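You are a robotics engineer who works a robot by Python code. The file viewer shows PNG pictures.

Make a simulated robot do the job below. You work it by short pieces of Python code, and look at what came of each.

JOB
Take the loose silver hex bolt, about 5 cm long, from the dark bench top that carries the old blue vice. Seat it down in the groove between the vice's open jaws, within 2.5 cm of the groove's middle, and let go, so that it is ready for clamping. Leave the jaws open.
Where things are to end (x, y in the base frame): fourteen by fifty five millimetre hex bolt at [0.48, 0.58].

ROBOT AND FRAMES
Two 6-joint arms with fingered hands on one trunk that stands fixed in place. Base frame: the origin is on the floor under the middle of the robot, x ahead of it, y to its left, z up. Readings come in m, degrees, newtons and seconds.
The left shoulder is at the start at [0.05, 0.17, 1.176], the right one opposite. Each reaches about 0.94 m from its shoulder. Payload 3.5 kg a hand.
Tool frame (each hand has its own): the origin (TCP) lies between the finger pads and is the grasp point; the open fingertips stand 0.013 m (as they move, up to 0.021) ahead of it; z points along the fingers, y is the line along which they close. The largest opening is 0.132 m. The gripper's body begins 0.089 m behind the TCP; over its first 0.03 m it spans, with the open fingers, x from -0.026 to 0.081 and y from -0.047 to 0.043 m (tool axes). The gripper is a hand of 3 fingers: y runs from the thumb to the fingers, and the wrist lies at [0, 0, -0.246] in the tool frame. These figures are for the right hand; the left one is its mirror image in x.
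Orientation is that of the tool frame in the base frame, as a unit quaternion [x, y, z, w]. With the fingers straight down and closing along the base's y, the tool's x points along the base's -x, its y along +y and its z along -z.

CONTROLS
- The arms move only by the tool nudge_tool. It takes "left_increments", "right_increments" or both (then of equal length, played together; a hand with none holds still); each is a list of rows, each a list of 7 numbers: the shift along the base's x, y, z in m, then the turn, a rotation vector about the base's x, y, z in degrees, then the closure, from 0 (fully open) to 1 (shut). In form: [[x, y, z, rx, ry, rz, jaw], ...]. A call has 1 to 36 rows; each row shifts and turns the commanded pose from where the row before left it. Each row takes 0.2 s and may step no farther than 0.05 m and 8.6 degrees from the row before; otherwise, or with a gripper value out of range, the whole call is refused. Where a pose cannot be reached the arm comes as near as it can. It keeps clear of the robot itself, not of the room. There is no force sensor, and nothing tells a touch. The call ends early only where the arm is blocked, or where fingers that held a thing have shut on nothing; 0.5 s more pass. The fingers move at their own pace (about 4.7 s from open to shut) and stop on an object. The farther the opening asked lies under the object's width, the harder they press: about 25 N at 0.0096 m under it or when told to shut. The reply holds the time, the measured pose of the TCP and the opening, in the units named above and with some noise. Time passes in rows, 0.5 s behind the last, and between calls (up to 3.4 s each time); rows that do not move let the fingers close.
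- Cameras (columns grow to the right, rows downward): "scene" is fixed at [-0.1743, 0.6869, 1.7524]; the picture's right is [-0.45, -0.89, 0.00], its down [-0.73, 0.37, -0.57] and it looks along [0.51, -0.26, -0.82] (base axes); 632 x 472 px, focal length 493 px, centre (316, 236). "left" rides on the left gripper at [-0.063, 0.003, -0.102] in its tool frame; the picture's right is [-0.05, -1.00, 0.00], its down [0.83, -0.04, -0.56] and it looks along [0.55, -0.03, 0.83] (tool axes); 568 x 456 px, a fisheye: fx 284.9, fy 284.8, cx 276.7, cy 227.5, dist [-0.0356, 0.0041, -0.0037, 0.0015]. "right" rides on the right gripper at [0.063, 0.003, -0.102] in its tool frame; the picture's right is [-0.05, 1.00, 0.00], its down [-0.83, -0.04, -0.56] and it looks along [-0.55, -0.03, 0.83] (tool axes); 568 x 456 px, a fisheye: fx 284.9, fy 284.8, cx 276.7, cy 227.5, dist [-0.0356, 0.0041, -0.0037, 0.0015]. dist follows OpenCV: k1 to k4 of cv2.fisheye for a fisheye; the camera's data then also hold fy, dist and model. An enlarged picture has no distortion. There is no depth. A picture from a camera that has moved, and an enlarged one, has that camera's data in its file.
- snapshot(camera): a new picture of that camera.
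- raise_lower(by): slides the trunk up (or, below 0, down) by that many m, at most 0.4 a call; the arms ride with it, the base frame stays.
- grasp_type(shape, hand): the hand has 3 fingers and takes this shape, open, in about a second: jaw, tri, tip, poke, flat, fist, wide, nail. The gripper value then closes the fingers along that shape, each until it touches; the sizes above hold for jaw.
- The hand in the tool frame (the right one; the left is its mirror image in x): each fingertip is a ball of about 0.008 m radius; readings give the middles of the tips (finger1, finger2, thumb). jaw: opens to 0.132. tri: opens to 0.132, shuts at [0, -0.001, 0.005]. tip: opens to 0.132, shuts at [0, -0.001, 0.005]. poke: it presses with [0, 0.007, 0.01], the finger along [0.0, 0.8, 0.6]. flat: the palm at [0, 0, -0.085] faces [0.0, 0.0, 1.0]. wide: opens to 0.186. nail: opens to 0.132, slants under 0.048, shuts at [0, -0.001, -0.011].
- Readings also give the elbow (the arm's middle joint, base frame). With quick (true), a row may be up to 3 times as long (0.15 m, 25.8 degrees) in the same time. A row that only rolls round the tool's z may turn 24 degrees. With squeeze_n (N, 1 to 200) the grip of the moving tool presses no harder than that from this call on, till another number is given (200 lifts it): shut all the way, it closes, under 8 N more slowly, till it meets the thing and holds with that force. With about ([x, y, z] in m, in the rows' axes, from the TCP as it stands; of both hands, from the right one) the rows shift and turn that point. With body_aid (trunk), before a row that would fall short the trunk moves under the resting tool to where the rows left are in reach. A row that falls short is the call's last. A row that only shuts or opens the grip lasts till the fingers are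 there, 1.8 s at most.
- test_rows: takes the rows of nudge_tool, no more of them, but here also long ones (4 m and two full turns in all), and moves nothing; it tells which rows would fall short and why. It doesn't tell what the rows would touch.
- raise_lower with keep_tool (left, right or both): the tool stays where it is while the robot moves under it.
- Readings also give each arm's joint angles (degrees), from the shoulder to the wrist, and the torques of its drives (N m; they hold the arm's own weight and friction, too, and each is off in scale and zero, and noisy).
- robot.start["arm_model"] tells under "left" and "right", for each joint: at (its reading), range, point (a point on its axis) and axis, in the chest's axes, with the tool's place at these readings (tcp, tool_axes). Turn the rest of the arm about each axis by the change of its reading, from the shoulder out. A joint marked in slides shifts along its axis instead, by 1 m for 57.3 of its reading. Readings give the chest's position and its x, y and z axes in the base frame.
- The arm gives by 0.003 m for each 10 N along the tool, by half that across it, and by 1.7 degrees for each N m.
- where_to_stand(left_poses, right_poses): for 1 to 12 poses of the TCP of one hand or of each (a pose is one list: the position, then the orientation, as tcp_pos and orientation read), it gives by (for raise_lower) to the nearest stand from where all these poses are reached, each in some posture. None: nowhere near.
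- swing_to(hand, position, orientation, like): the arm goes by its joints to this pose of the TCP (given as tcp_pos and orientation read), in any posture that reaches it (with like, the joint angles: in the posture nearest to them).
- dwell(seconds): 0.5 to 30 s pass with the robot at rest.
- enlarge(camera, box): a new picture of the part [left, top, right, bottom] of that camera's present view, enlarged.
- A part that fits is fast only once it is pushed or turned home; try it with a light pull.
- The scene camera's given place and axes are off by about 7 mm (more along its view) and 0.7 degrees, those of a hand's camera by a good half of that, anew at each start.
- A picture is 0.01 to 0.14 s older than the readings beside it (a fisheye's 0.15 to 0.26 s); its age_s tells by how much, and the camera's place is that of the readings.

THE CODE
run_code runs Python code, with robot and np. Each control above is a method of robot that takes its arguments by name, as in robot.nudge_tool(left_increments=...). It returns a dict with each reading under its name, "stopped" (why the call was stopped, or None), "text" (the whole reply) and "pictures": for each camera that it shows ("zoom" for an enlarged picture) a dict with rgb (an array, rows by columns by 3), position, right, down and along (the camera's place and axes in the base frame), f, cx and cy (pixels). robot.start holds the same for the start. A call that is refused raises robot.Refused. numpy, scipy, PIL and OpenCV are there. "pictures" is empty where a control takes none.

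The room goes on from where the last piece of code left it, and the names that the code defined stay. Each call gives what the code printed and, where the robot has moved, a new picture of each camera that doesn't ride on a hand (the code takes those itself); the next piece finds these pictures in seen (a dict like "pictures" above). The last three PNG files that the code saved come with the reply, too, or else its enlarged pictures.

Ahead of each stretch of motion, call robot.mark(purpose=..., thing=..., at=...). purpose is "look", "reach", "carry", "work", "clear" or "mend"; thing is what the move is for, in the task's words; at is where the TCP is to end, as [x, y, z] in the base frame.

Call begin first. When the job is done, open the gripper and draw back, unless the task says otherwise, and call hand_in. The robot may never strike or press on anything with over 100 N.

Request:
begin()

```text
The code runs in /workdir/runs/start0.
clock: 0.0
left_tcp_pos: [0.4239, 0.5474, 1.1436]
left_orientation: [0.0, 1.0, 0.0, 0.001]
left_opening: 0.1319
left_shape: jaw
left_fingertips: [[-0.0116, 0.0752, 0.0052], [0.012, 0.0746, 0.0058], [-0.0001, -0.0748, 0.0042]]
left_joint angles: [45.2, 112.0, 0.0, 8.7, 0.0, -112.0, 44.8]
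left_joint torques: [-0.1, 12.36, 0.08, 7.71, -0.14, -0.04, -0.14]
left_elbow: [0.3574, 0.4803, 1.3538]
right_tcp_pos: [0.4814, 0.0491, 1.1423]
right_orientation: [0.0, 1.0, 0.0, 0.0]
right_opening: 0.1319
right_shape: jaw
right_fingertips: [[0.0119, 0.0742, 0.0053], [-0.0116, 0.0739, 0.0047], [-0.0005, -0.0755, 0.0044]]
right_joint angles: [-26.8, 113.9, 0.0, 6.2, 0.0, -113.9, -63.2]
right_joint torques: [0.37, 9.7, 0.71, 9.69, -0.07, -0.08, -0.06]
right_elbow: [0.3969, 0.0062, 1.3483]
trunk travel left (down, up): [-0.661, 0.049]
chest position: [0.0005, 0.0, 1.1751]
chest axes: [[1.0, -0.0002, 0.0001], [0.0002, 1.0, -0.0007], [-0.0001, 0.0007, 1.0]]
at 0 s; pictures: scene
```

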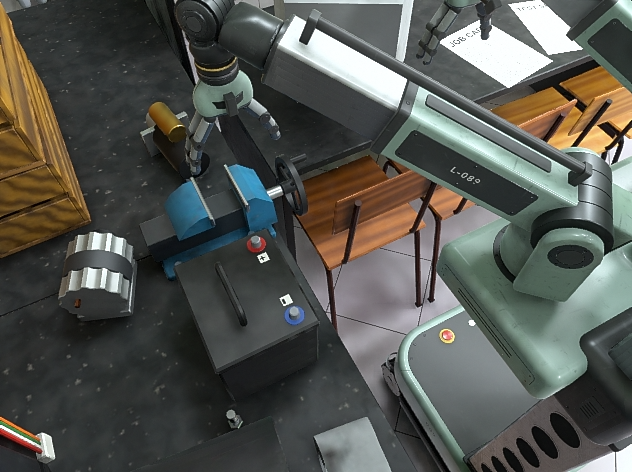

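```python
from PIL import Image
import json
print({k:v for k,v in robot.start.items() if k not in('pictures','text')})
def save(p,n): Image.fromarray(np.asarray(p['rgb']).astype('uint8')).save(n)
r=robot.enlarge(camera='scene',box=[195,385,275,445]); zb=r['pictures']['zoom']; save(zb,'a.png')
print({k:v for k,v in zb.items() if k!='rgb'},zb['rgb'].shape)
r=robot.enlarge(camera='scene',box=[130,140,320,285]); zv=r['pictures']['zoom']; save(zv,'b.png')
r=robot.snapshot(camera='left'); l0=r['pictures']['left']; save(l0,'c.png')
print({k:v for k,v in l0.items() if k!='rgb'})
```

```text
{'stopped': None, 'clock': 0.0, 'left_tcp_pos': [0.4239, 0.5474, 1.1436], 'left_orientation': [0.0, 1.0, 0.0, 0.001], 'left_opening': 0.1319, 'left_shape': 'jaw', 'left_fingertips': [[-0.0116, 0.0752, 0.0052], [0.012, 0.0746, 0.0058], [-0.0001, -0.0748, 0.0042]], 'left_joint angles': [45.2, 112.0, 0.0, 8.7, 0.0, -112.0, 44.8], 'left_joint torques': [-0.1, 12.36, 0.08, 7.71, -0.14, -0.04, -0.14], 'left_elbow': [0.3574, 0.4803, 1.3538], 'right_tcp_pos': [0.4814, 0.0491, 1.1423], 'right_orientation': [0.0, 1.0, 0.0, 0.0], 'right_opening': 0.1319, 'right_shape': 'jaw', 'right_fingertips': [[0.0119, 0.0742, 0.0053], [-0.0116, 0.0739, 0.0047], [-0.0005, -0.0755, 0.0044]], 'right_joint angles': [-26.8, 113.9, 0.0, 6.2, 0.0, -113.9, -63.2], 'right_joint torques': [0.37, 9.7, 0.71, 9.69, -0.07, -0.08, -0.06], 'right_elbow': [0.3969, 0.0062, 1.3483], 'trunk travel left (down, up)': [-0.661, 0.049], 'chest position': [0.0005, 0.0, 1.1751], 'chest axes': [[1.0, -0.0002, 0.0001], [0.0002, 1.0, -0.0007], [-0.0001, 0.0007, 1.0]], 'arm_model': {'left': {'at': [45.23, 112.03, 0.01, 8.68, 0.0, -112.03, 44.76], 'range': [[-107.0, 107.0], [38.0, 138.0], [0.0, 0.0], [0.0, 16.0], [-164.0, 164.0], [-115.0, 115.0],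 [-172.0, 172.0]], 'point': [[0.0501, 0.1693, -0.1292], [0.0501, 0.1692, 0.0008], [0.2459, 0.3665, 0.1135], [0.3579, 0.4793, 0.1779], [0.3579, 0.4793, 0.1779], [0.4232, 0.5451, 0.2154], [0.4232, 0.5452, 0.1504]], 'axis': [[0.0001, -0.0007, 1.0], [0.7099, -0.7043, -0.0005], [0.0, 0.0, 0.0], [0.6529, 0.6578, 0.3755], [-0.6529, -0.6578, -0.3755], [0.7099, -0.7043, -0.0006], [0.0001, -0.0008, 1.0]], 'slides': [False, False, False, True, False, False, False], 'tcp': [0.4232, 0.5453, -0.0309], 'tool_axes': [[-1.0, 0.0002, 0.0001], [0.0002, 1.0, 0.0008], [-0.0001, 0.0008, -1.0]]}, 'right': {'at': [-26.78, 113.88, 0.0, 6.2, 0.0, -113.88, -63.21], 'range': [[-107.0, 107.0], [38.0, 138.0], [0.0, 0.0], [0.0, 16.0], [-164.0, 164.0], [-115.0, 115.0], [-172.0, 172.0]], 'point': [[0.0501, -0.1707, -0.1294], [0.0501, -0.1708, 0.0006], [0.295, -0.0473, 0.1221], [0.3997, 0.0055, 0.174], [0.3997, 0.0055, 0.174], [0.4814, 0.0467, 0.2145], [0.4814, 0.0467, 0.1495]], 'axis': [[-0.0001, 0.0007, -1.0], [0.4506, -0.8927, -0.0007], [0.0, 0.0, 0.0], [0.8164, 0.4117, 0.405], [0.8164, 0.4117, 0.405], [0.4506, -0.8927, -0.0006], [-0.0001, 0.0006, -1.0]], 'slides': [False, False, False, True, False, False, False], 'tcp': [0.4813, 0.0469, -0.0318], 'tool_axes': [[-1.0, 0.0002, 0.0001], [0.0002, 1.0, 0.0006], [-0.0001, 0.0006, -1.0]]}}}
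{'position': array([-0.1743,  0.6869,  1.7524]), 'right': array([-0.4533, -0.8914,  0.    ]), 'down': array([-0.7339,  0.3732, -0.5675]), 'along': array([ 0.5058, -0.2572, -0.8234]), 'f': 3881.2, 'cx': 953.2, 'cy': -1172.1, 'age_s': 0.033} (472, 632, 3)
{'position': array([0.4864, 0.5491, 1.2444]), 'right': array([ 5.040e-02, -9.988e-01, -8.000e-04]), 'down': array([-0.8309, -0.0423,  0.5549]), 'along': array([-0.5542, -0.0272, -0.8319]), 'f': 284.9, 'cx': 276.7, 'cy': 227.5, 'fy': 284.8, 'dist': array([-0.0356,  0.0041, -0.0037,  0.0015]), 'model': 'fisheye', 'age_s': 0.231}
at 0 s; pictures: a.png, b.png, c.png
```

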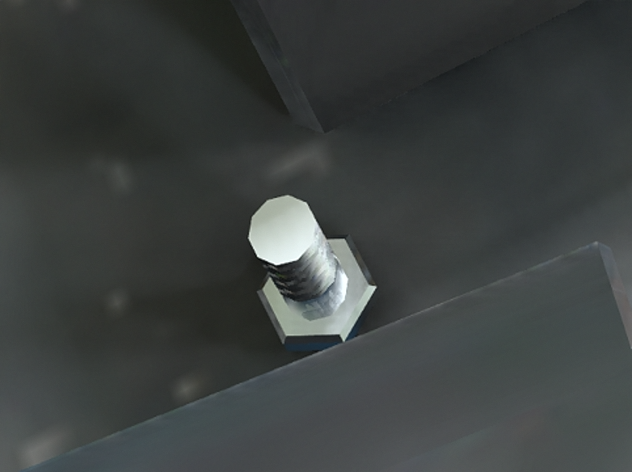

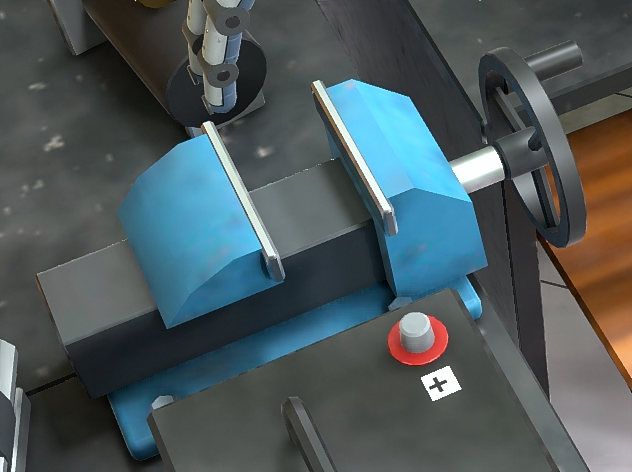

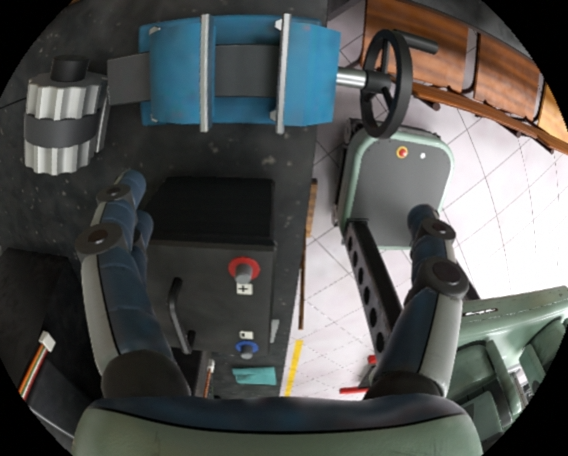

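```python
import cv2
s0=robot.start['pictures']['scene']
print({k:v for k,v in s0.items() if k!='rgb'})
r=robot.enlarge(camera='scene',box=[130,280,390,472]); z1=r['pictures']['zoom']; save(z1,'a.png')
r=robot.enlarge(camera='left',box=[150,0,350,160]); z2=r['pictures']['zoom']; save(z2,'b.png')
r=robot.enlarge(camera='left',box=[120,240,330,410]); z3=r['pictures']['zoom']; save(z3,'c.png')
for z in (z1,z2,z3): print({k:v for k,v in z.items() if k!='rgb'},z['rgb'].shape)
```

```text
{'position': array([-0.1743,  0.6869,  1.7524]), 'right': array([-0.4533, -0.8914,  0.    ]), 'down': array([-0.7339,  0.3732, -0.5675]), 'along': array([ 0.5058, -0.2572, -0.8234]), 'f': 493.4, 'cx': 316.0, 'cy': 236.0, 'age_s': 0.033}
{'position': array([-0.1743,  0.6869,  1.7524]), 'right': array([-0.4533, -0.8914,  0.    ]), 'down': array([-0.7339,  0.3732, -0.5675]), 'along': array([ 0.5058, -0.2572, -0.8234]), 'f': 1199.3, 'cx': 452.1, 'cy': -101.7, 'age_s': 0.033} (472, 632, 3)
{'position': array([0.4864, 0.5491, 1.2444]), 'right': array([ 5.040e-02, -9.988e-01, -8.000e-04]), 'down': array([-0.8309, -0.0423,  0.5549]), 'along': array([-0.5542, -0.0272, -0.8319]), 'f': 553.2, 'cx': 370.5, 'cy': 683.8, 'age_s': 0.231} (568, 568, 3)
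{'position': array([0.4864, 0.5491, 1.2444]), 'right': array([ 5.040e-02, -9.988e-01, -8.000e-04]), 'down': array([-0.8309, -0.0423,  0.5549]), 'along': array([-0.5542, -0.0272, -0.8319]), 'f': 572.3, 'cx': 438.6, 'cy': 15.4, 'age_s': 0.231} (568, 568, 3)
at 0 s; pictures: a.png, b.png, c.png
```

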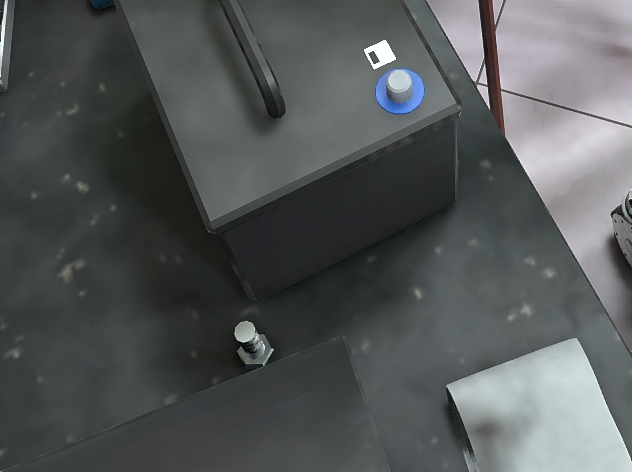

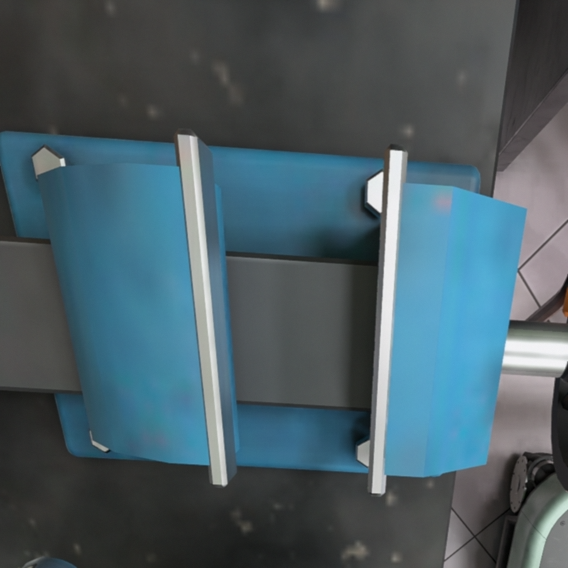

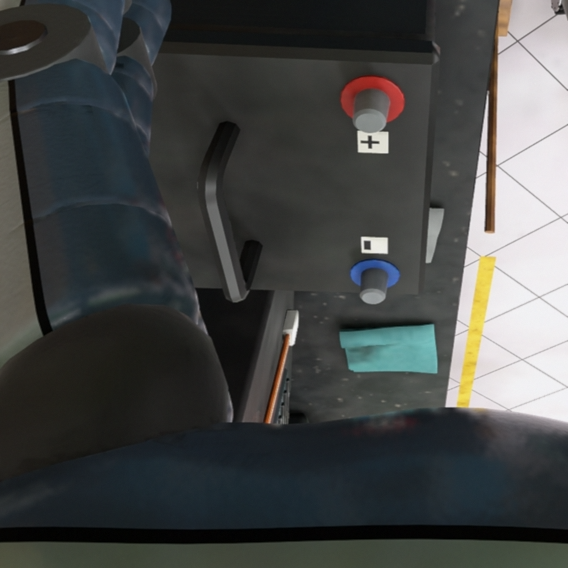

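```python
def ray(p,u,v):
    if p.get('model')=='fisheye':
        K=np.array([[p['f'],0,p['cx']],[0,p['fy'],p['cy']],[0,0,1]])
        x,y=cv2.fisheye.undistortPoints(np.array([[[u,v]]],float),K,np.array(p['dist']))[0,0]
    else: x=(u-p['cx'])/p['f']; y=(v-p['cy'])/p['f']
    d=x*np.array(p['right'])+y*np.array(p['down'])+np.array(p['along'])
    return np.array(p['position']),d/np.linalg.norm(d)
def tri(*obs):
    A=np.zeros((3,3));b=np.zeros(3);R=[ray(*o) for o in obs]
    for o,d in R:
        M=np.eye(3)-np.outer(d,d);A+=M;b+=M@o
    X=np.linalg.solve(A,b)
    return X.round(4),[round(float(np.linalg.norm(np.cross(X-o,d))),4) for o,d in R]
def onz(p,u,v,z):
    o,d=ray(p,u,v);return (o+d*(z-o[2])/d[2]).round(4)
def proj(p,X):
    d=np.array(X)-p['position'];c=np.array([d@p['right'],d@p['down'],d@p['along']])
    if p.get('model')=='fisheye':
        K=np.array([[p['f'],0,p['cx']],[0,p['fy'],p['cy']],[0,0,1]])
        return cv2.fisheye.projectPoints(c.reshape(1,1,3),np.zeros(3),np.zeros(3),K,np.array(p['dist']))[0][0,0]
    return np.array([p['cx']+p['f']*c[0]/c[2],p['cy']+p['f']*c[1]/c[2]])
print('jawL far',tri((zv,207,124),(z2,185,134)))
print('jawL near',tri((zv,274,259),(z2,218,484)))
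print('jawR far',tri((zv,318,83),(z2,397,150)))
print('jawR near',tri((zv,390,213),(z2,377,492)))
print('red top',tri((zv,415,325),(z3,369,118)))
print('plus',tri((zv,441,383),(z3,372,142)))
print('minus',tri((z1,379,54),(z3,374,245)))
print('blue top',tri((z1,399,80),(z3,373,295)))
print('batt corner',tri((zv,453,291),(z3,435,52)))
print('batt corner',tri((z1,459,108),(z3,422,293)))
print('base bolt near L',tri((zv,163,402),(z2,96,440)))
print('base bolt near R',tri((zv,402,302),(z2,367,452)))
print('beam end far',tri((zv,38,274),(l0,108,59)))
print('beam end near',tri((zv,64,345),(l0,109,105)))
```

```text
jawL far (array([0.5318, 0.6113, 0.9962]), [0.0006, 0.0006])
jawL near (array([0.4197, 0.6116, 0.9901]), [0.0025, 0.0025])
jawR far (array([0.5307, 0.5402, 0.9988]), [0.0028, 0.0028])
jawR near (array([0.4198, 0.5391, 0.9903]), [0.004, 0.004])
red top (array([0.2976, 0.5681, 1.0504]), [0.0041, 0.0041])
plus (array([0.2669, 0.5682, 1.0362]), [0.0044, 0.0044])
minus (array([0.1769, 0.5681, 1.0343]), [0.0048, 0.0048])
blue top (array([0.1471, 0.5673, 1.0484]), [0.0052, 0.0052])
batt corner (array([0.322 , 0.538 , 1.0304]), [0.0049, 0.0049])
batt corner (array([0.1193, 0.5373, 1.03  ]), [0.0047, 0.0047])
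base bolt near L (array([0.4172, 0.7022, 0.9001]), [0.0028, 0.0028])
base bolt near R (array([0.4188, 0.5432, 0.9006]), [0.005, 0.005])
beam end far (array([0.5059, 0.739 , 0.9488]), [0.0, 0.0])
beam end near (array([0.4489, 0.7406, 0.948 ]), [0.0013, 0.0013])
at 0 s; pictures: none, as the robot has not moved
```

```python
for z in (0.86,0.87,0.88,0.89):
    print(z,'batt bottom',onz(z1,455,203,z),onz(z1,256,300,z),'bolt',onz(zb,317,292,z+0.009))
print('batt top',onz(z1,459,108,1.03),onz(z1,212,230,1.03))
r=robot.enlarge(camera='scene',box=[0,330,200,472]); z4=r['pictures']['zoom']; save(z4,'a.png')
r=robot.enlarge(camera='left',box=[170,320,290,410]); z5=r['pictures']['zoom']; save(z5,'b.png')
r=robot.enlarge(camera='left',box=[0,200,200,440]); z6=r['pictures']['zoom']; save(z6,'c.png')
```

```text
0.86 batt bottom [0.1192 0.5351 0.86  ] [0.1199 0.6988 0.86  ] bolt [0.0839 0.7122 0.869 ]
0.87 batt bottom [0.1159 0.5368 0.87  ] [0.1166 0.6987 0.87  ] bolt [0.081  0.7119 0.879 ]
0.88 batt bottom [0.1126 0.5385 0.88  ] [0.1133 0.6986 0.88  ] bolt [0.0781 0.7116 0.889 ]
0.89 batt bottom [0.1094 0.5402 0.89  ] [0.11   0.6984 0.89  ] bolt [0.0752 0.7113 0.899 ]
batt top [0.1192 0.5326 1.03  ] [0.1157 0.7049 1.03  ]
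at 0 s; pictures: a.png, b.png, c.png
```

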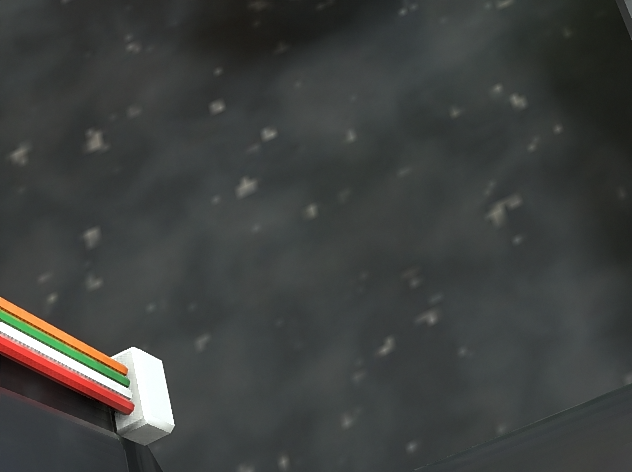

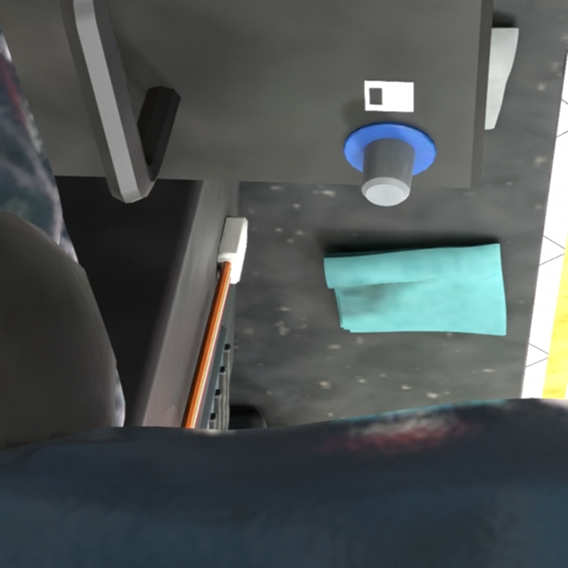

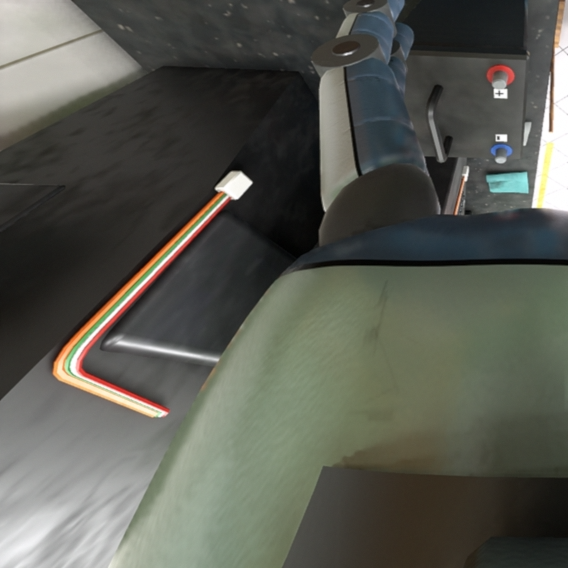

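```python
print({k:v for k,v in z6.items() if k!='rgb'})
print('plug',tri((z4,143,395),(z6,234,185)),tri((z4,143,395),(l0,46,341)))
for z in (0.88,0.95,1.0,1.05,1.1,1.15,1.2,1.25,1.3):
    print(z,onz(z1,343,337,z),onz(z1,0,470,z),onz(z1,390,470,z), onz(z4,415,470,z))
print('side bottom edge',onz(z5,239,183,0.875),onz(z5,229,428,0.875))
im=Image.fromarray(l0['rgb']).resize((1136,912),Image.BICUBIC)
a=(np.clip((np.asarray(im)/255.)**0.55,0,1)*255).astype('uint8');Image.fromarray(a).save('a.png')
im=Image.fromarray(s0['rgb']).resize((1264,944),Image.BICUBIC)
a=(np.clip((np.asarray(im)/255.)**0.6,0,1)*255).astype('uint8');Image.fromarray(a).save('b.png')
r=robot.snapshot(camera='right'); r0=r['pictures']['right']; save(r0,'c.png')
```

```text
{'position': array([0.4864, 0.5491, 1.2444]), 'right': array([ 5.040e-02, -9.988e-01, -8.000e-04]), 'down': array([-0.8309, -0.0423,  0.5549]), 'along': array([-0.5542, -0.0272, -0.8319]), 'f': 246.7, 'cx': 528.9, 'cy': 38.8, 'age_s': 0.231}
plug (array([0.1072, 0.9383, 1.072 ]), [0.0015, 0.0015]) (array([0.1079, 0.9391, 1.0719]), [0.0024, 0.0024])
0.88 [0.0614 0.6534 0.88  ] [0.0863 0.8916 0.88  ] [-0.0312  0.6605  0.88  ] [0.0851 0.8898 0.88  ]
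0.95 [0.0425 0.6561 0.95  ] [0.0654 0.8752 0.95  ] [-0.0427  0.6626  0.95  ] [0.0643 0.8735 0.95  ]
1.0 [0.029 0.658 1.   ] [0.0505 0.8635 1.    ] [-0.0509  0.6641  1.    ] [0.0494 0.8619 1.    ]
1.05 [0.0155 0.6599 1.05  ] [0.0356 0.8517 1.05  ] [-0.0591  0.6656  1.05  ] [0.0346 0.8503 1.05  ]
1.1 [0.002  0.6618 1.1   ] [0.0206 0.84   1.1   ] [-0.0673  0.6671  1.1   ] [0.0197 0.8387 1.1   ]
1.15 [-0.0115  0.6638  1.15  ] [0.0057 0.8283 1.15  ] [-0.0755  0.6687  1.15  ] [0.0048 0.827  1.15  ]
1.2 [-0.025   0.6657  1.2   ] [-0.0093  0.8165  1.2   ] [-0.0837  0.6702  1.2   ] [-0.01    0.8154  1.2   ]
1.25 [-0.0385  0.6676  1.25  ] [-0.0242  0.8048  1.25  ] [-0.0919  0.6717  1.25  ] [-0.0249  0.8038  1.25  ]
1.3 [-0.0521  0.6695  1.3   ] [-0.0391  0.7931  1.3   ] [-0.1001  0.6732  1.3   ] [-0.0398  0.7921  1.3   ]
side bottom edge [-0.1477  0.6832  0.875 ] [-0.4948  0.7221  0.875 ]
at 0 s; pictures: a.png, b.png, c.png
```

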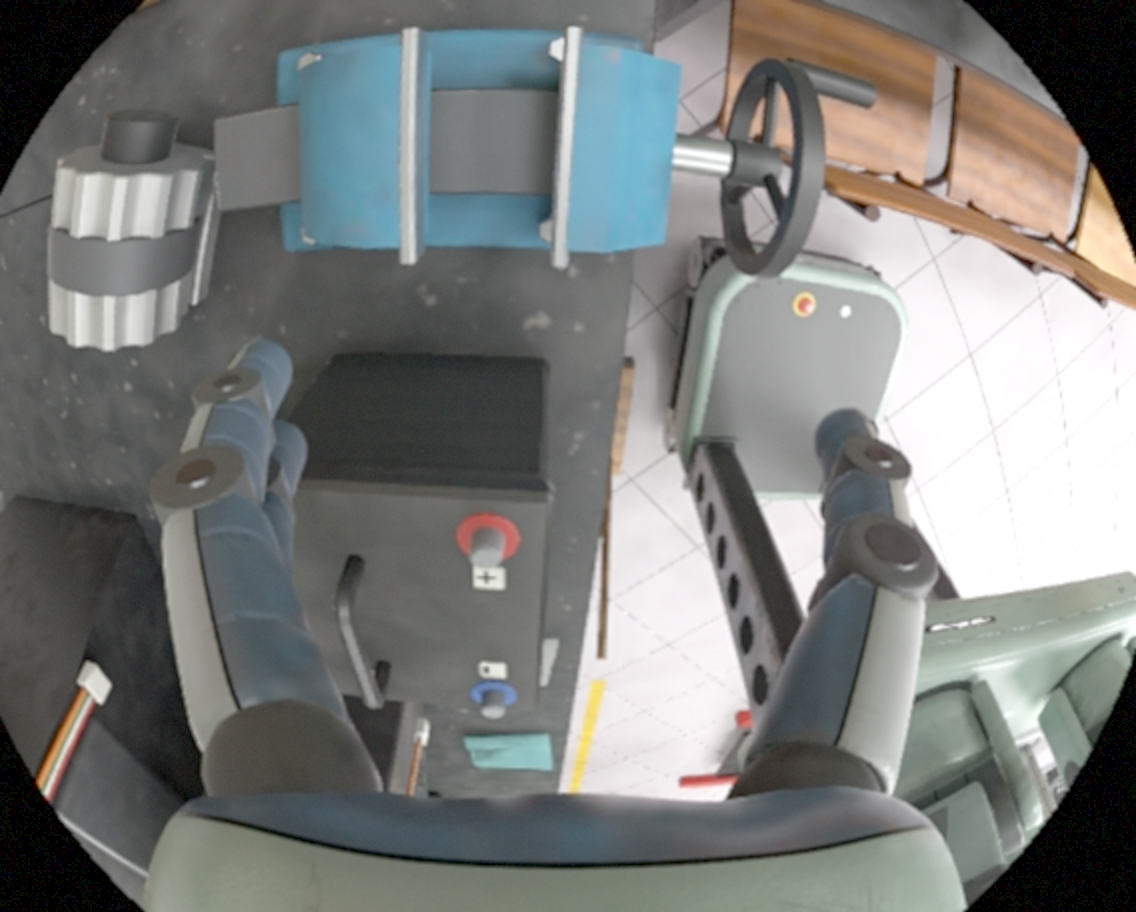

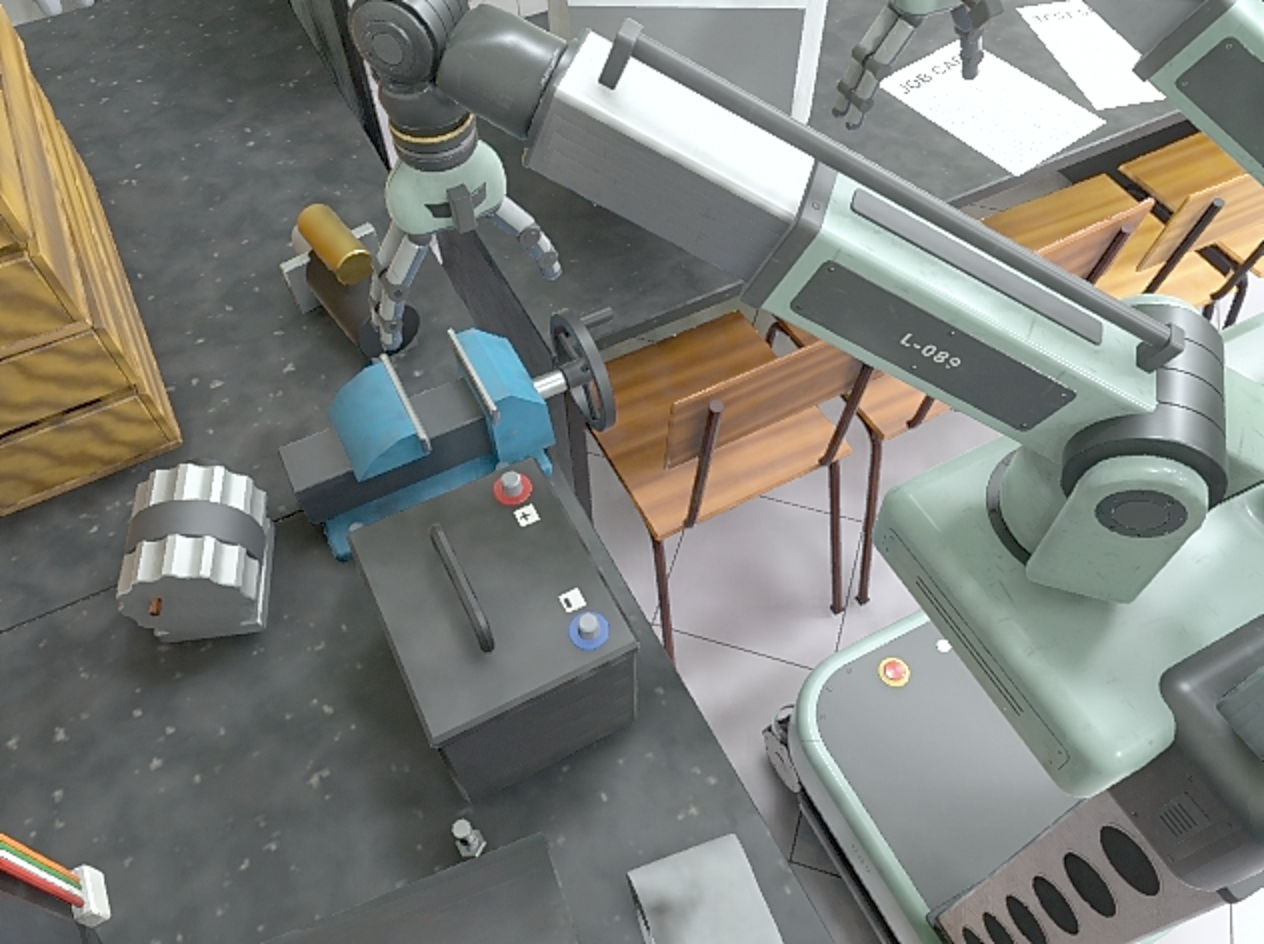

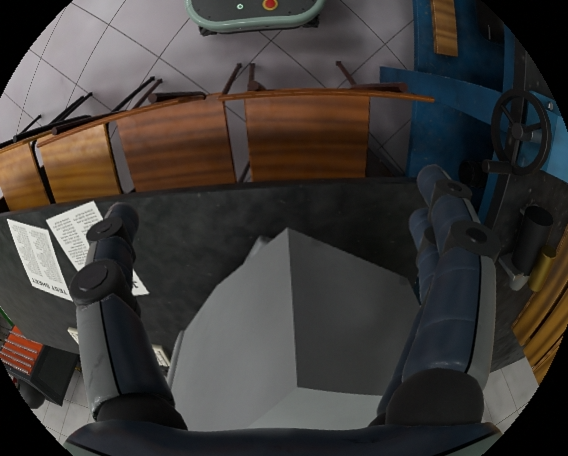

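```python
def plane(p,a,b):
    o,d1=ray(p,*a);_,d2=ray(p,*b);n=np.cross(d1,d2);n/=np.linalg.norm(n);return n,n@o
def onpl(p,u,v,pl):
    o,d=ray(p,u,v);return (o+d*(pl[1]-pl[0]@o)/(pl[0]@d)).round(4)
pl=plane(z1,(343,337),(390,470))
print(onpl(z5,200,180,pl),onpl(z5,137,425,pl))
pl2=plane(z5,(200,180),(137,425))
print(onpl(z1,343,337,pl2),onpl(z1,390,470,pl2))
# bolt
for zt in (0.865,0.875,0.885):
    h=onz(zb,317,288,zt+0.009)
    o,d=ray(zb,282,229); t=((h-o)[:2]@d[:2])/(d[:2]@d[:2]); print(zt,h,(o+t*d).round(4), 'dia',67/zb['f']*t*(d@zb['along']))
    print([onz(zb,u,v,zt+0.009) for u,v in [(349,236),(377,286),(345,340),(284,342),(258,292)]])
print(robot.where_to_stand(left_poses=[[0.08,0.712,0.925,0,1,0,0],[0.08,0.712,1.12,0,1,0,0],[0.477,0.576,1.0,0,1,0,0]]))
```

```text
[0.0596 0.6556 0.995 ] [0.0528 0.6576 1.0809]
[0.0718 0.6519 0.8415] [ 0.163   0.6246 -0.3039]
0.865 [0.0832 0.7117 0.874 ] [0.0831 0.7124 0.9233] dia 0.013919518665746476
[array([0.0903, 0.7014, 0.874 ]), array([0.0777, 0.6999, 0.874 ]), array([0.0703, 0.7103, 0.874 ]), array([0.076 , 0.7223, 0.874 ]), array([0.0883, 0.7235, 0.874 ])]
0.875 [0.0803 0.7115 0.884 ] [0.0802 0.7122 0.9326] dia 0.013763176491937182
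[array([0.0873, 0.7012, 0.884 ]), array([0.0748, 0.6998, 0.884 ]), array([0.0676, 0.7101, 0.884 ]), array([0.0731, 0.7219, 0.884 ]), array([0.0853, 0.7231, 0.884 ])]
0.885 [0.0774 0.7112 0.894 ] [0.0773 0.7119 0.9419] dia 0.013606303003853789
[array([0.0843, 0.701 , 0.894 ]), array([0.072 , 0.6996, 0.894 ]), array([0.0648, 0.7098, 0.894 ]), array([0.0703, 0.7215, 0.894 ]), array([0.0823, 0.7227, 0.894 ])]
{'stopped': None, 'text': 'by: 0.0', 'by': 0.0, 'pictures': {}}
at 0 s; pictures: scene
```

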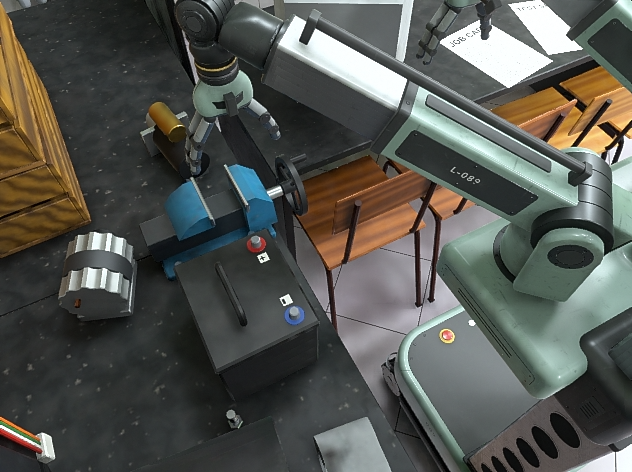

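```python
print('cab2 bottom',[onz(l0,u/2,v/2,0.875) for u,v in [(15,497),(130,515),(160,560)]])
print('cab2 bottom z6',[onz(z6,u,v,0.875) for u,v in [(163,68),(300,72),(318,92)]])
def ony(p,u,v,y):
    o,d=ray(p,u,v);return (o+d*(y-o[1])/d[1]).round(4)
print('plug1',[ony(z5,233,250,y) for y in (0.66,0.67,0.68,0.69)])
print('cable2 top',ony(z6,68,370,0.94),ony(z6,165,412,0.94))
r=robot.enlarge(camera='scene',box=[150,0,330,180]); z7=r['pictures']['zoom']; save(z7,'a.png')
r=robot.enlarge(camera='scene',box=[180,60,290,150]); z8=r['pictures']['zoom']; save(z8,'b.png')
r=robot.enlarge(camera='scene',box=[400,0,520,80]); z9=r['pictures']['zoom']; save(z9,'c.png')
```

```text
cab2 bottom [array([0.1368, 1.2484, 0.875 ]), array([0.1375, 0.9975, 0.875 ]), array([0.0724, 0.9811, 0.875 ])]
cab2 bottom z6 [array([0.1352, 1.2488, 0.875 ]), array([0.1383, 0.9856, 0.875 ]), array([0.0833, 0.9735, 0.875 ])]
plug1 [array([-0.0584,  0.66  ,  0.9619]), array([-0.1076,  0.67  ,  0.9365]), array([-0.1567,  0.68  ,  0.911 ]), array([-0.2058,  0.69  ,  0.8855])]
cable2 top [0.0995 0.94   1.2257] [-0.0469  0.94    1.2469]
at 0 s; pictures: a.png, b.png, c.png
```

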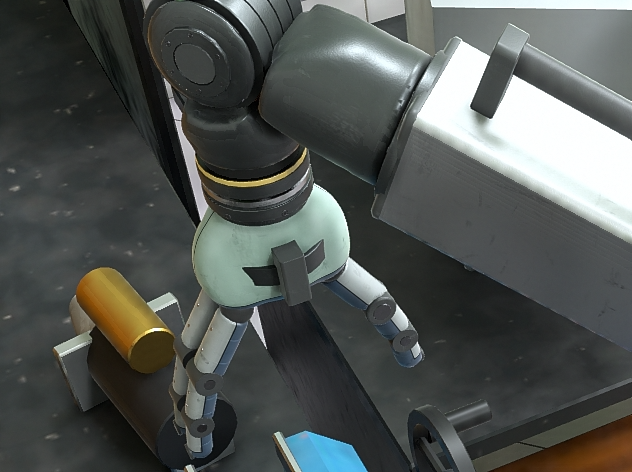

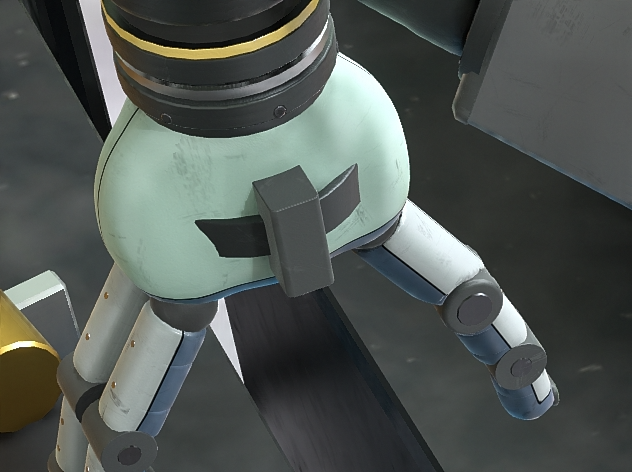

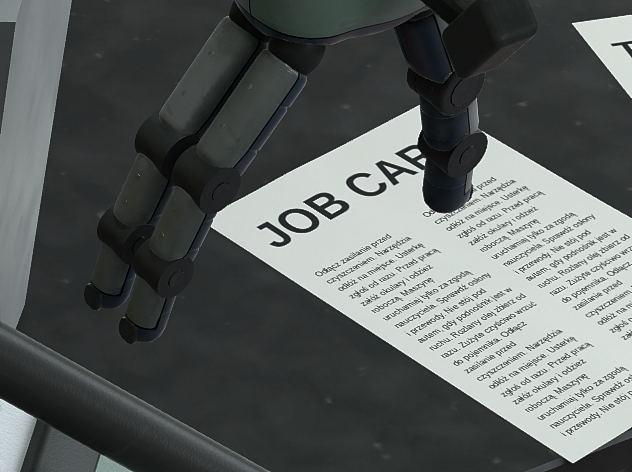

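```python
from scipy.spatial.transform import Rotation as Rot, Slerp
from scipy.interpolate import CubicSpline, PchipInterpolator
R0=Rot.from_quat([0,1,0,0])
def ori(a,lean=0): # lean: wrist goes away from camera side
    return Rot.from_euler('z',a,degrees=True)*Rot.from_euler('y',-lean,degrees=True)*R0
st=dict(robot.start)
cmdP=np.array(st['left_tcp_pos']);cmdR=Rot.from_quat(st['left_orientation'])
def mk(Ps,Rs,js):
    rows=[];p=cmdP;R=cmdR
    for P,Q,j in zip(Ps,Rs,js):
        rows.append([*map(float,np.array(P)-p),*map(float,(Q*R.inv()).as_rotvec(degrees=True)),float(j)]);p=np.array(P);R=Q
    return rows
def line(P,Q,j,n):
    t=np.arange(1,n+1)/n;s=t*t*(3-2*t);sl=Slerp([0,1],Rot.concatenate([cmdR,Q]))
    return mk([cmdP+(np.array(P)-cmdP)*k for k in s],[sl(min(k,1)) for k in s],[j]*n)
def go(rows,**kw):
    global cmdP,cmdR,st
    st=robot.nudge_tool(left_increments=rows,**kw)
    for r in rows:
        cmdP=cmdP+np.array(r[:3]);cmdR=Rot.from_rotvec(r[3:6],degrees=True)*cmdR
    print('stopped',st['stopped'],'cmd',cmdP.round(4),cmdR.as_quat().round(3))
    print({k:v for k,v in st.items() if k.startswith('left') or k in('clock','chest position')})
print(ori(25,9).apply([0,0,-0.246]),ori(25,9).apply([-0.063,0,-0.102]))
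rows=line([0.125,0.74,1.12],ori(25,0),0.68,16)
t=robot.test_rows(left_increments=rows);print(t['text'])
```

```text
[-0.03487733 -0.01626357  0.24297133] [0.04193309 0.01955372 0.11059958]
every row is in reach
left fingertips at the last pose, as now bent (base frame): [[0.104, 0.811, 1.116], [0.082, 0.801, 1.116], [0.156, 0.671, 1.117]]
at 0 s; pictures: scene
```

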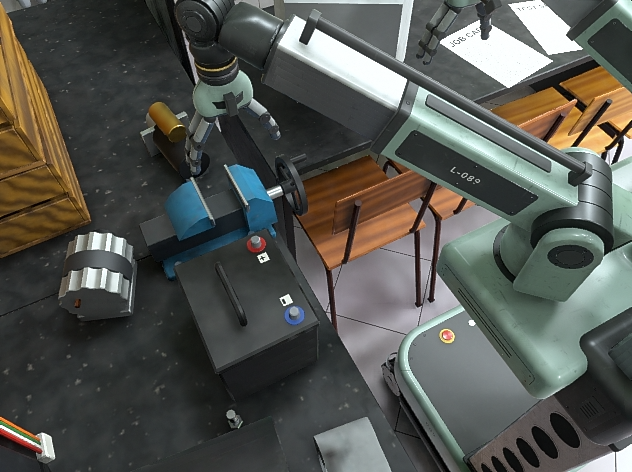

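```python
h=tri((zv,290,402),(z3,210,190));h2=tri((z1,274,110),(z3,236,296));print(h,h2)
assert max(h[0][2],h2[0][2])<1.08
robot.mark(purpose='reach',thing='silver hex bolt',at=[0.08,0.712,0.922])
go(rows)
l1=robot.snapshot(camera='left')['pictures']['left'];save(l1,'a.png')
u,v=proj(l1,[0.08,0.712,0.9]);print(u,v)
y1=robot.enlarge(camera='left',box=[int(u-50),int(v-50),int(u+50),int(v+50)])['pictures']['zoom'];save(y1,'b.png')
```

```text
(array([0.2692, 0.642 , 1.0708]), [0.0011, 0.0011]) (array([0.1602, 0.6466, 1.0584]), [0.0041, 0.0041])
stopped None cmd [0.125 0.74  1.12 ] [-0.216  0.976  0.    -0.   ]
{'clock': 4.4, 'left_tcp_pos': [0.1238, 0.7387, 1.1201], 'left_orientation': [-0.213, 0.977, -0.001, -0.003], 'left_opening': 0.0424, 'left_shape': 'jaw', 'left_fingertips': [[-0.0119, 0.0283, 0.005], [0.0118, 0.0281, 0.0053], [-0.0002, -0.0298, 0.0035]], 'left_joint angles': [82.4, 108.5, 0.0, 10.6, -0.3, -108.7, 32.1], 'left_joint torques': [-0.64, 13.77, 0.0, 6.48, -0.12, -0.1, -0.11], 'left_elbow': [0.1115, 0.6435, 1.336], "left joints allow a turn about the tool's z of": [200.0, -140.0], 'chest position': [0.0002, 0.0002, 1.1751]}
279.209959700127 157.74903449647525
at 4 s; pictures: scene, a.png, b.png
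```

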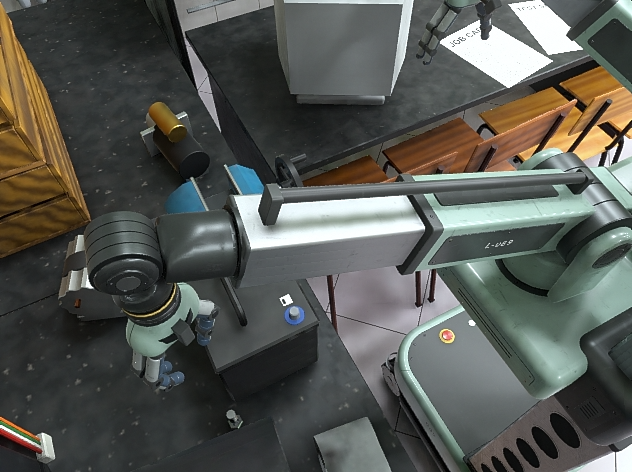

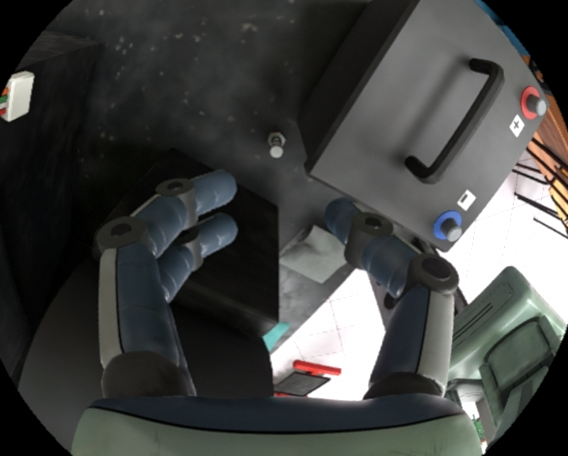

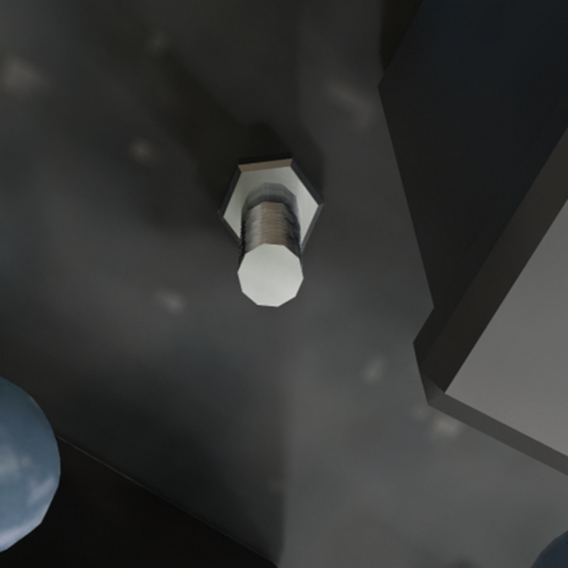

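```python
def bright(p,n,k=2,g=0.55):
    im=Image.fromarray(p['rgb']);im=im.resize((im.width*k,im.height*k),Image.BICUBIC)
    Image.fromarray((np.clip((np.asarray(im)/255.)**g,0,1)*255).astype('uint8')).save(n)
bright(l1,'a.png')
print(l1['position'])
print('bolt top',tri((zb,282,229),(y1,270,275)))
print('head',tri((zb,317,288),(y1,271,210)))
print('batt bottom corner',tri((zb,322,131),(y1,379,88)))
print('batt top corner',tri((z1,214,222),(y1,446,392)))
print('blue top',tri((z1,399,80),(l1,455,233)),tri((z3,373,295),(l1,455,233)))
print('minus',tri((z1,379,54),(l1,466,199)),tri((z3,374,245),(l1,466,199)))
print('plus',tri((z3,372,142),(l1,517,126)))
print('cab top corner',tri((z1,343,337),(l1,264,339)))
print('cab bottom',onz(l1,278,207,0.875),onz(l1,172,148,0.875))
s1=seen['scene']
z10=robot.enlarge(camera='scene',box=[90,260,260,400])['pictures']['zoom'];save(z10,'b.png')
```

```text
[0.1816 0.7688 1.221 ]
bolt top (array([0.0876, 0.716 , 0.9058]), [0.0032, 0.0032])
head (array([0.0874, 0.7154, 0.8565]), [0.0033, 0.0033])
batt bottom corner (array([0.1229, 0.7028, 0.8426]), [0.0045, 0.0045])
batt top corner (array([0.1204, 0.7049, 1.0253]), [0.0031, 0.0031])
blue top (array([0.1465, 0.563 , 1.0417]), [0.0035, 0.0035]) (array([0.1455, 0.5725, 1.0467]), [0.0002, 0.0002])
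minus (array([0.1772, 0.5637, 1.0256]), [0.0036, 0.0036]) (array([0.1746, 0.5731, 1.0316]), [0.0001, 0.0001])
plus (array([0.2636, 0.5726, 1.0326]), [0.0005, 0.0005])
cab top corner (array([7.0000e-04, 6.7260e-01, 1.0883e+00]), [0.012, 0.012])
cab bottom [0.0066 0.6748 0.875 ] [0.0231 0.8418 0.875 ]
at 4 s; pictures: a.png, b.png
```

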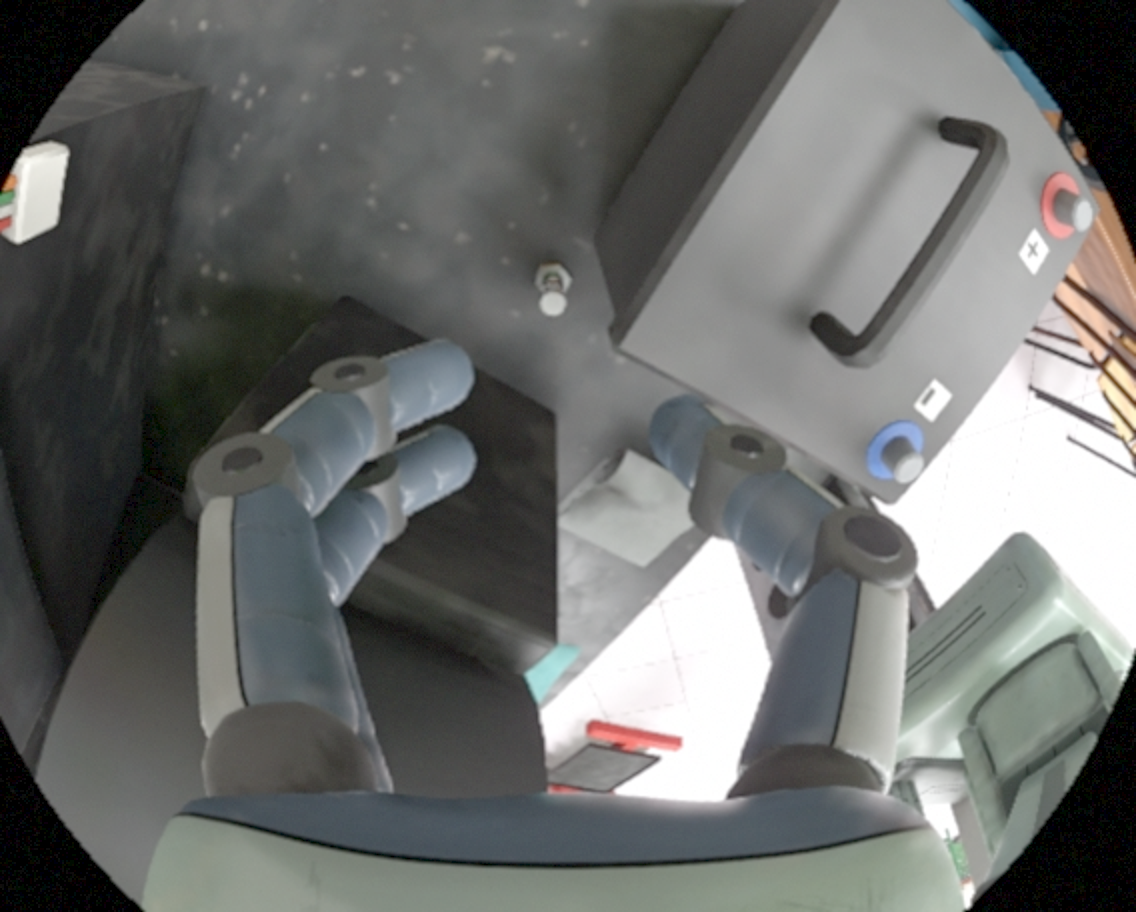

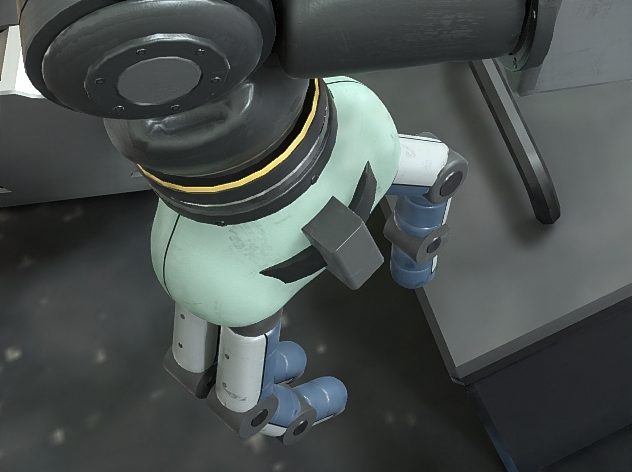

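```python
st1=dict(st)
y2=robot.enlarge(camera='left',box=[400,70,560,260])['pictures']['zoom'];save(y2,'a.png')
y3=robot.enlarge(camera='left',box=[100,0,320,200])['pictures']['zoom'];bright(y3,'b.png',1,0.7)
z11=robot.enlarge(camera='scene',box=[100,330,290,472])['pictures']['zoom'];bright(z11,'c.png',1,0.7)
```

```text
at 4 s; pictures: a.png, b.png, c.png
```

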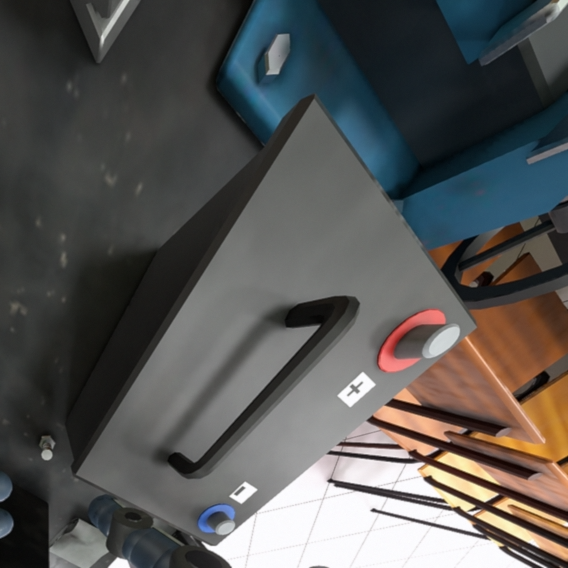

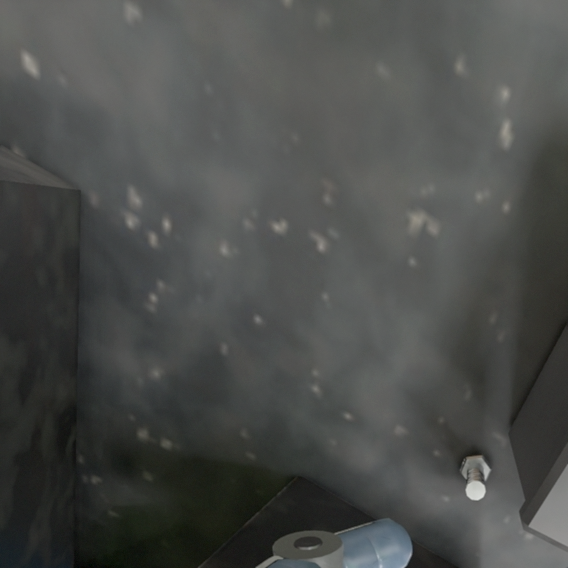

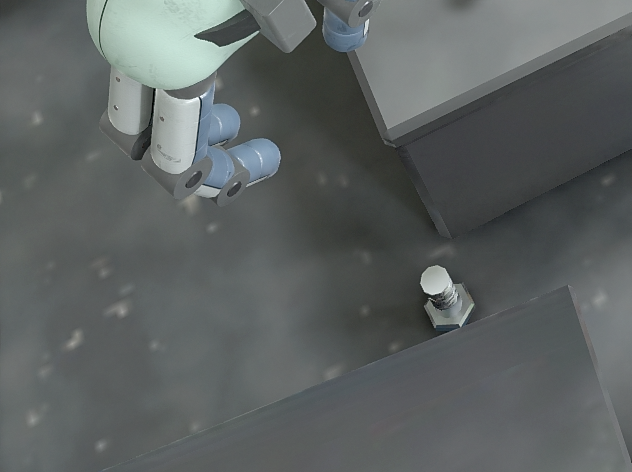

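```python
from scipy.optimize import least_squares
def isscene(p): return abs(p['position'][2]-1.7524)<1e-3
def corr(p,x):
    e=x[:6] if isscene(p) else x[6:12]
    M=np.array([p['right'],p['down'],p['along']]).T
    q=dict(p);q['position']=p['position']+M@e[:3]
    M2=M@Rot.from_rotvec(e[3:]).as_matrix();q['right'],q['down'],q['along']=M2.T
    return q
feat={
'jLf':[(zv,207,124),(z2,185,134)],'jLn':[(zv,274,259),(z2,218,484)],
'jRf':[(zv,318,83),(z2,397,150)],'jRn':[(zv,390,213),(z2,377,492)],
'red':[(zv,415,324),(z3,369,119),(y2,442,341)],
'plus':[(zv,441,383),(z3,371,142),(y2,356,389)],
'minus':[(z1,379,54),(z3,374,245),(y2,243,492)],
'blue':[(z1,399,79),(z3,373,296),(y2,226,527)],
'btop':[(zb,282,229),(y1,270,275)],
'bhead':[(zb,317,288),(y1,271,211)],
'batc':[(z11,387,131),(y1,446,392)],
'batb':[(zb,322,131),(y1,379,88)],
'basebolt':[(zv,163,402),(y2,280,53)],
'beamf':[(zv,38,274),(l0,108,59)],'beamn':[(zv,64,345),(l0,109,105)],
'T':[(z4,503,208),(y3,422,221)],
'sp1':[(zb,118,176),(y1,141,150)],
'plug':[(z4,143,395),(z6,234,185),(l1,20,95)],
}
def tipw(s,i): return np.array(s['left_tcp_pos'])+Rot.from_quat(s['left_orientation']).apply(s['left_fingertips'][i])
for i in range(3): print(i,proj(z10,tipw(st1,i)).round(),(2*proj(l1,tipw(st1,i))).round())
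for k,o in feat.items(): print(k,tri(*o))
print([proj(zb,onz(y1,u,v,0.848)).round() for u,v in [(141,150),(171,301),(20,75),(158,43),(350,100)]])
```

```text
0 [262. 363.] [421. 378.]
1 [303. 400.] [429. 469.]
2 [390. 270.] [687. 441.]
jLf (array([0.5318, 0.6113, 0.9962]), [0.0006, 0.0006])
jLn (array([0.4197, 0.6116, 0.9901]), [0.0025, 0.0025])
jRf (array([0.5307, 0.5402, 0.9988]), [0.0028, 0.0028])
jRn (array([0.4198, 0.5391, 0.9903]), [0.004, 0.004])
red (array([0.2962, 0.5685, 1.0484]), [0.0053, 0.0037, 0.0029])
plus (array([0.2657, 0.5693, 1.0334]), [0.0061, 0.004, 0.0031])
minus (array([0.1757, 0.569 , 1.0322]), [0.0061, 0.004, 0.0028])
blue (array([0.146 , 0.5681, 1.0473]), [0.0065, 0.0044, 0.0029])
btop (array([0.0876, 0.716 , 0.9058]), [0.0032, 0.0032])
bhead (array([0.0873, 0.7154, 0.8569]), [0.0033, 0.0033])
batc (array([0.1207, 0.7064, 1.0274]), [0.0021, 0.0021])
batb (array([0.1229, 0.7028, 0.8426]), [0.0045, 0.0045])
basebolt (array([0.4368, 0.7001, 0.867 ]), [0.0013, 0.0013])
beamf (array([0.5059, 0.739 , 0.9488]), [0.0, 0.0])
beamn (array([0.4489, 0.7406, 0.948 ]), [0.0013, 0.0013])
T (array([0.2082, 0.8178, 0.8498]), [0.003, 0.003])
sp1 (array([0.1054, 0.7475, 0.9287]), [0.0089, 0.0089])
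plug (array([0.1075, 0.938 , 1.0713]), [0.0012, 0.002, 0.0012])
[array([161., 409.]), array([311., 494.]), array([ 14., 472.]), array([ 94., 321.]), array([274., 184.])]
at 4 s; pictures: none, as the robot has not moved
```

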